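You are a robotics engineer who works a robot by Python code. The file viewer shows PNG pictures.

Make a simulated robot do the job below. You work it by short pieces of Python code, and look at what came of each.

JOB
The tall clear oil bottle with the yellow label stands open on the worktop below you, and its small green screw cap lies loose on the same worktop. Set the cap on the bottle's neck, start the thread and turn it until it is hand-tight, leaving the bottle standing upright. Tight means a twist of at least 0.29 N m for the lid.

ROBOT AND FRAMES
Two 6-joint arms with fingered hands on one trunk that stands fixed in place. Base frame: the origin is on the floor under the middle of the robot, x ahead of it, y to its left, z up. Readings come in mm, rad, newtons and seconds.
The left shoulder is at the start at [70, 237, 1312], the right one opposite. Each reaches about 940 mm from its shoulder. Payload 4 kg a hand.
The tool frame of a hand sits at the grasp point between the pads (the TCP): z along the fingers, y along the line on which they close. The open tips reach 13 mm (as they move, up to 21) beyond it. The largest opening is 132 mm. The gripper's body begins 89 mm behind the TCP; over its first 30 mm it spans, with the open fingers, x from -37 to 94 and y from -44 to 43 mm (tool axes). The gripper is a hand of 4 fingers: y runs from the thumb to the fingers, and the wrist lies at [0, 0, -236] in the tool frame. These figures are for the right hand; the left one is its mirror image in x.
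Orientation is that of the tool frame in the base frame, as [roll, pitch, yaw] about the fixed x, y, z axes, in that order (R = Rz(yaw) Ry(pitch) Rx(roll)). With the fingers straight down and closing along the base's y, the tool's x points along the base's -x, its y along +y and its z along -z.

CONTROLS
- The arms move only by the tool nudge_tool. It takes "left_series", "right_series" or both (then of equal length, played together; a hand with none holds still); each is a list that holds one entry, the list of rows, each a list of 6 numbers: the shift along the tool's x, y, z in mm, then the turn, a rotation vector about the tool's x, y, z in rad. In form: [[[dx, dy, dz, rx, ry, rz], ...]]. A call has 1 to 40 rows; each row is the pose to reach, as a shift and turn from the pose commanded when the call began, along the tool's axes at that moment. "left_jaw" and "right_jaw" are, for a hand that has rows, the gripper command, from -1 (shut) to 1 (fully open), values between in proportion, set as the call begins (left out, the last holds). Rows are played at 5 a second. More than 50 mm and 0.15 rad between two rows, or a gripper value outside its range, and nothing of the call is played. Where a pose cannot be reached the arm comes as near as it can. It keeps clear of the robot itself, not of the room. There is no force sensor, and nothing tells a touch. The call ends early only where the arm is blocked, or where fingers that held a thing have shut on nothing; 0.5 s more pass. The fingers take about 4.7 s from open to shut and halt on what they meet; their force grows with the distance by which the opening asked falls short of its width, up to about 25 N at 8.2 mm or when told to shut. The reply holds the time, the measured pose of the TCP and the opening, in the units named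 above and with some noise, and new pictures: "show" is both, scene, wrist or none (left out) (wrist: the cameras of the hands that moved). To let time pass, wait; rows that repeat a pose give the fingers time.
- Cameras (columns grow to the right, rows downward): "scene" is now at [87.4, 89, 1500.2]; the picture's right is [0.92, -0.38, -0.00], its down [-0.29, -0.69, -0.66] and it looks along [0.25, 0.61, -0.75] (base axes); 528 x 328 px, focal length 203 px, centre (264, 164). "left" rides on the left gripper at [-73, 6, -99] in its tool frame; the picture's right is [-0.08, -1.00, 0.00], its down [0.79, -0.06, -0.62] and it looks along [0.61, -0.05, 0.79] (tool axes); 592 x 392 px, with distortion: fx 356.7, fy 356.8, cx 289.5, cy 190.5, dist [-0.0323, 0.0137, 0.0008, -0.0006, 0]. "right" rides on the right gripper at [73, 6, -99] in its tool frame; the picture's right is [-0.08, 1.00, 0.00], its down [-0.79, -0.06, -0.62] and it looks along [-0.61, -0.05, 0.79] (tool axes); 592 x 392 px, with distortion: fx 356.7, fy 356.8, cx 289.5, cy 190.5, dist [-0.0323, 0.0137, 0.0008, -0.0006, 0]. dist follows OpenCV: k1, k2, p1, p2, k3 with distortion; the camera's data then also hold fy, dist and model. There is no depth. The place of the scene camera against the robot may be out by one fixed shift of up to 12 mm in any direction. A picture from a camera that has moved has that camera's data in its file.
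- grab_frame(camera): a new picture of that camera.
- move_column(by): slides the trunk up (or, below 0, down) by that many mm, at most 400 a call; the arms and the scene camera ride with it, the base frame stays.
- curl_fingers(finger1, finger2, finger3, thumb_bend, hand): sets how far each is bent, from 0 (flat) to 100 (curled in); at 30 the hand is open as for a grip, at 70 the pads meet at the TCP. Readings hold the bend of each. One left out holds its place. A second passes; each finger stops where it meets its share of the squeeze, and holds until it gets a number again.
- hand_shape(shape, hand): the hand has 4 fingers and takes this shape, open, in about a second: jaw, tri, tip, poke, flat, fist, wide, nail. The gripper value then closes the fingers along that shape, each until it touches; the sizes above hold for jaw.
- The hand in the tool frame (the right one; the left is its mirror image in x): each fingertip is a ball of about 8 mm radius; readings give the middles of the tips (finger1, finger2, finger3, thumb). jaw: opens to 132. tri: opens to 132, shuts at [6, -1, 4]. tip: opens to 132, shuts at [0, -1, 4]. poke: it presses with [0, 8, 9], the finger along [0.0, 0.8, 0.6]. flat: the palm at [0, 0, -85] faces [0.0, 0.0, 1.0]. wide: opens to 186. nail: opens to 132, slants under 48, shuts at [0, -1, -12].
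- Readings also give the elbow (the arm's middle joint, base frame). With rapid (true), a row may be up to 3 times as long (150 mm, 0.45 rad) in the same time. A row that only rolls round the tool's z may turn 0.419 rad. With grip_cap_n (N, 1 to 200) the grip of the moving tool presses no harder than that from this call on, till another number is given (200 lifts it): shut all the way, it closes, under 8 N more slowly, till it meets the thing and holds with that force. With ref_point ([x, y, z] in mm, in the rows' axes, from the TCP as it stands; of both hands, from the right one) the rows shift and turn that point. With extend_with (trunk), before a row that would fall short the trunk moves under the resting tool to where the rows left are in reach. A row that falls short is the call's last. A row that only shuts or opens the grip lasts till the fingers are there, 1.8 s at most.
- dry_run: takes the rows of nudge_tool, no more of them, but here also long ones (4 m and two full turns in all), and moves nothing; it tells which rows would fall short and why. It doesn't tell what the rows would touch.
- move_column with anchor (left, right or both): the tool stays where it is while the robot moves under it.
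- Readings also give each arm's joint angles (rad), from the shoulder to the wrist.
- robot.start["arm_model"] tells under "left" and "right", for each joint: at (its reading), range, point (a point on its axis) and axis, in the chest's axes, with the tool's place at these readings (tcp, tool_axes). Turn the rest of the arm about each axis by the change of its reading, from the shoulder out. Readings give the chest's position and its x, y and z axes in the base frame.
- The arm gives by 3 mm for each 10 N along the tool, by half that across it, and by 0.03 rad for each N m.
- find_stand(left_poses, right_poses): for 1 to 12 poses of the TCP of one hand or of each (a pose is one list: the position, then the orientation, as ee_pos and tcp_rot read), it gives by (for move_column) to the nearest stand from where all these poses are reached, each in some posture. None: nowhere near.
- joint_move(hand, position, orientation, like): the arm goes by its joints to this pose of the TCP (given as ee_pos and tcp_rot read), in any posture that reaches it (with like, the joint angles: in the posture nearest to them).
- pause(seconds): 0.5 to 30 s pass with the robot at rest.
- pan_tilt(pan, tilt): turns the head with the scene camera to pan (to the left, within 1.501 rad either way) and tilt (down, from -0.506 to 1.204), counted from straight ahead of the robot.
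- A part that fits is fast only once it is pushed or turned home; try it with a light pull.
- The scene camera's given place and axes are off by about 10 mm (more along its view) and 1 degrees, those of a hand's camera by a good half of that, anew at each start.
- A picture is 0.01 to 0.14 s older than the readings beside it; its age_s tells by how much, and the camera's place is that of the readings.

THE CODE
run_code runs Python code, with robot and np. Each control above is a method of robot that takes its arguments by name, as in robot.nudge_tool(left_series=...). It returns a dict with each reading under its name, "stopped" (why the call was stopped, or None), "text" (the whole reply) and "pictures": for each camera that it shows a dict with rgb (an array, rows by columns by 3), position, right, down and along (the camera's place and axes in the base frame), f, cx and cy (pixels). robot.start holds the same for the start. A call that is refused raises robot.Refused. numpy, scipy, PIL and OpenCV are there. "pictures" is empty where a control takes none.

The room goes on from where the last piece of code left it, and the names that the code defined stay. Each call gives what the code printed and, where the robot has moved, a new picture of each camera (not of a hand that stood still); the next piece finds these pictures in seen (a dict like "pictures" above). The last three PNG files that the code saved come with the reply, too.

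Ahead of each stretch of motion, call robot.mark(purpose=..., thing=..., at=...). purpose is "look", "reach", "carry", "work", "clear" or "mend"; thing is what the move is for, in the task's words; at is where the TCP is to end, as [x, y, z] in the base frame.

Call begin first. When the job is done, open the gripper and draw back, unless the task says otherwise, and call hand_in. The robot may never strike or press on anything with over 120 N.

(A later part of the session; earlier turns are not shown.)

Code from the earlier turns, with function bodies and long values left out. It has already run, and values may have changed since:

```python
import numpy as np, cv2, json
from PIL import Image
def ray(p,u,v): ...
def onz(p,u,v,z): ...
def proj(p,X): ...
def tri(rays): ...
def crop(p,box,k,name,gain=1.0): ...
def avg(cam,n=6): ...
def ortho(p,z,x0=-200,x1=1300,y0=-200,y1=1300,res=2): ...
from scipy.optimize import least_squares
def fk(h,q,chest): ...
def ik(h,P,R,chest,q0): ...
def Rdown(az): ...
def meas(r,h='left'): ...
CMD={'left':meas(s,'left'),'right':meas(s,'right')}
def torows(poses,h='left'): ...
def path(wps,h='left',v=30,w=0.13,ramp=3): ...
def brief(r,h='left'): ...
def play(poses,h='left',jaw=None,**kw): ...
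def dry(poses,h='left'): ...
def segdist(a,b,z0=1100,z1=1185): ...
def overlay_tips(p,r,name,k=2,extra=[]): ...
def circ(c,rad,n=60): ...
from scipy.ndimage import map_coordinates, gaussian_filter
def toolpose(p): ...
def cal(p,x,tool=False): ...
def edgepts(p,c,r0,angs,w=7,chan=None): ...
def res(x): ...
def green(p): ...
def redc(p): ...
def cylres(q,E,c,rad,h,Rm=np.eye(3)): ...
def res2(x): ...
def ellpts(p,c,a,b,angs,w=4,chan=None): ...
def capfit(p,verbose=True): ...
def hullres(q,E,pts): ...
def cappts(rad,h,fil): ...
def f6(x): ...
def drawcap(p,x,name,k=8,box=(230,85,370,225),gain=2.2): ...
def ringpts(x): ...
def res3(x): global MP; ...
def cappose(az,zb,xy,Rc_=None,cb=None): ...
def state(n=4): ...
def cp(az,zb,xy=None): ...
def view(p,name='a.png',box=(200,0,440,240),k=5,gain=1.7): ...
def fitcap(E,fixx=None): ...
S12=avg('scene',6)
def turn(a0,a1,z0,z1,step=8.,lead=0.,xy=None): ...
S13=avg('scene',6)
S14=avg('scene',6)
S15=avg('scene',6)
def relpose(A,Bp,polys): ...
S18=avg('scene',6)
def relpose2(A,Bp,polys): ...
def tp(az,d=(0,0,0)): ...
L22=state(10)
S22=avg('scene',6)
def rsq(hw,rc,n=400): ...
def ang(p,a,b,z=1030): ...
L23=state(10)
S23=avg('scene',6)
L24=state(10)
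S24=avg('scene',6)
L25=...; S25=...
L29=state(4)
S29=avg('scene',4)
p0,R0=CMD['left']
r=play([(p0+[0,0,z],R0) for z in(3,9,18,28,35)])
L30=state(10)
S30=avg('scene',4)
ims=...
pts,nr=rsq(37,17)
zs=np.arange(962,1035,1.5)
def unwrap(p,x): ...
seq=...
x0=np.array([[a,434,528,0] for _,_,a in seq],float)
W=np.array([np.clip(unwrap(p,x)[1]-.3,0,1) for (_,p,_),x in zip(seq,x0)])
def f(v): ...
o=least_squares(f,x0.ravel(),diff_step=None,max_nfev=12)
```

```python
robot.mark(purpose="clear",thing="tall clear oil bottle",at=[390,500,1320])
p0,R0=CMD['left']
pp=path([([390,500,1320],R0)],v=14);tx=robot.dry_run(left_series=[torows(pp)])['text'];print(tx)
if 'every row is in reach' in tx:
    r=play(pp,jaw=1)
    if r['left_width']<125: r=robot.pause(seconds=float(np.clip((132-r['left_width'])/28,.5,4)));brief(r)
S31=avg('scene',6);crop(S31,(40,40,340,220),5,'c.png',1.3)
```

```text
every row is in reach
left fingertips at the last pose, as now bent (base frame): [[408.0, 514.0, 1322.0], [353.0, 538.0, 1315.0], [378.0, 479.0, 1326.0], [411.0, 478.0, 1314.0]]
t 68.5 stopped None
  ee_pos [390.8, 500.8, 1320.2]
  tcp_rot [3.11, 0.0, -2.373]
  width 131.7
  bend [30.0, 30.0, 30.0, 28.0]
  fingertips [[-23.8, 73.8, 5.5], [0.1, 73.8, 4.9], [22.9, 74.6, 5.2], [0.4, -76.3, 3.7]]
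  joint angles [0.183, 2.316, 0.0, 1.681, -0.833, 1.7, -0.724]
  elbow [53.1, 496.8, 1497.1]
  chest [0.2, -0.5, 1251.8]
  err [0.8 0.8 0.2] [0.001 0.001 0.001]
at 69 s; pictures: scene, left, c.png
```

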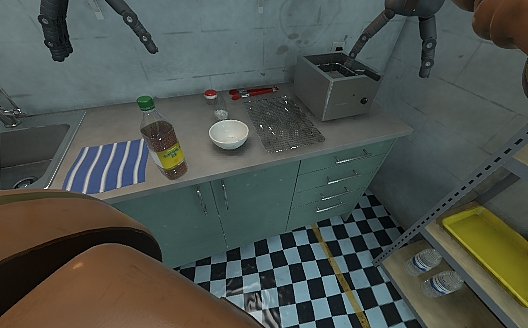

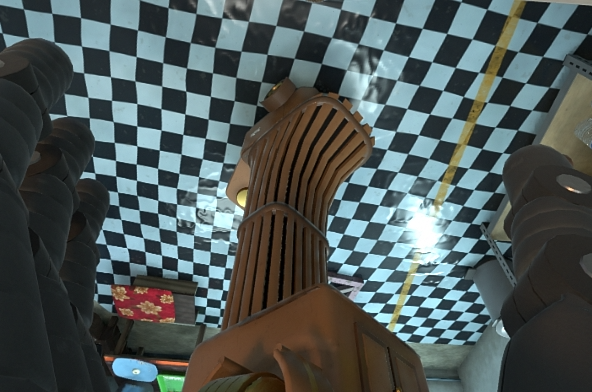

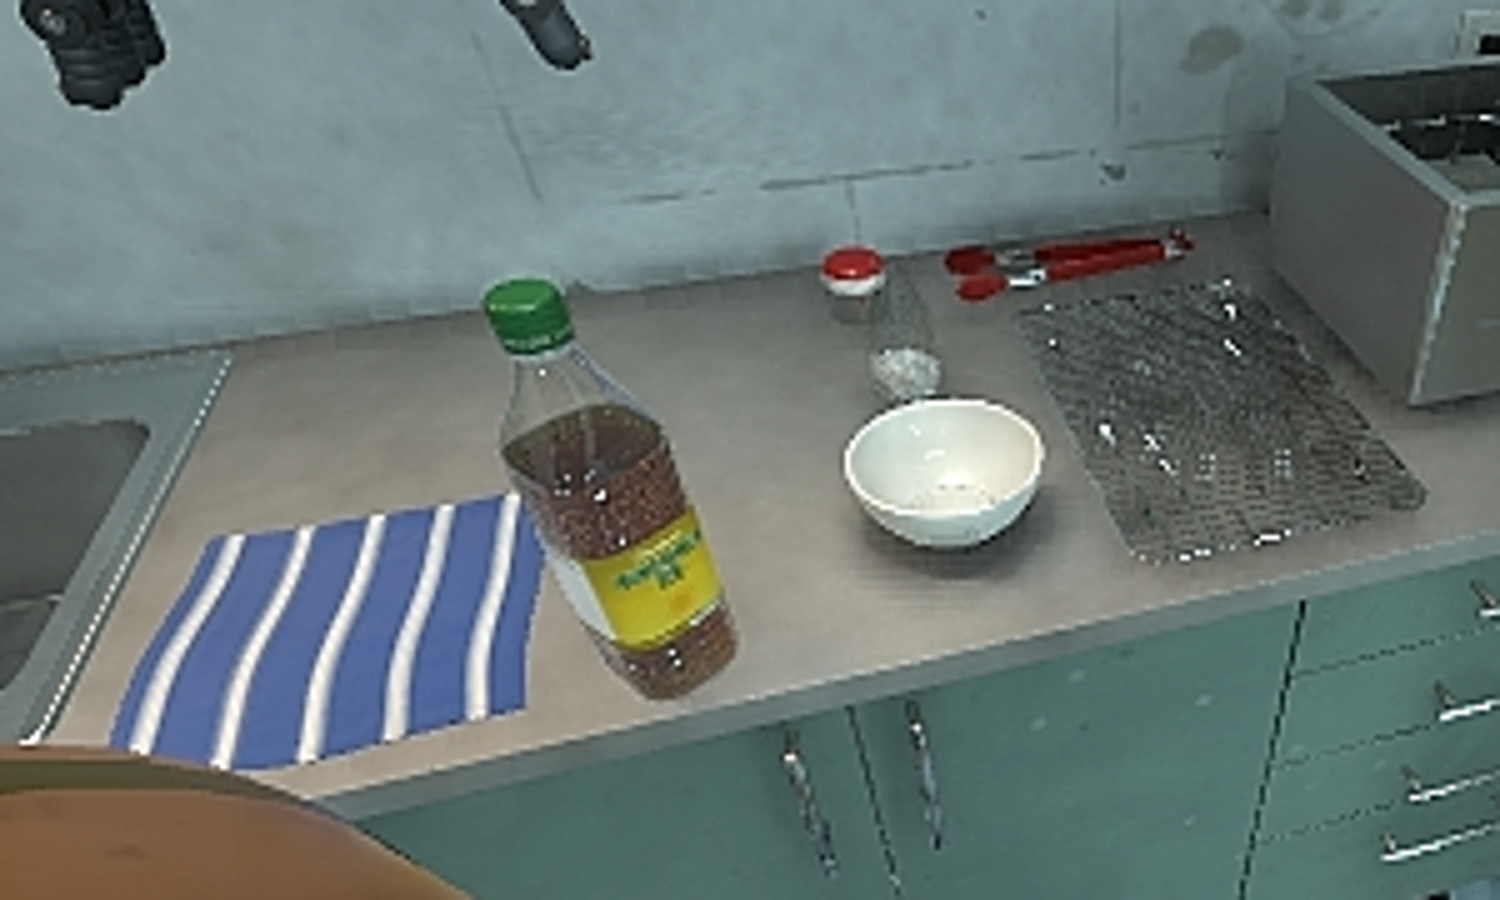

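Request:
hand_in()

```text
Handed in.
```

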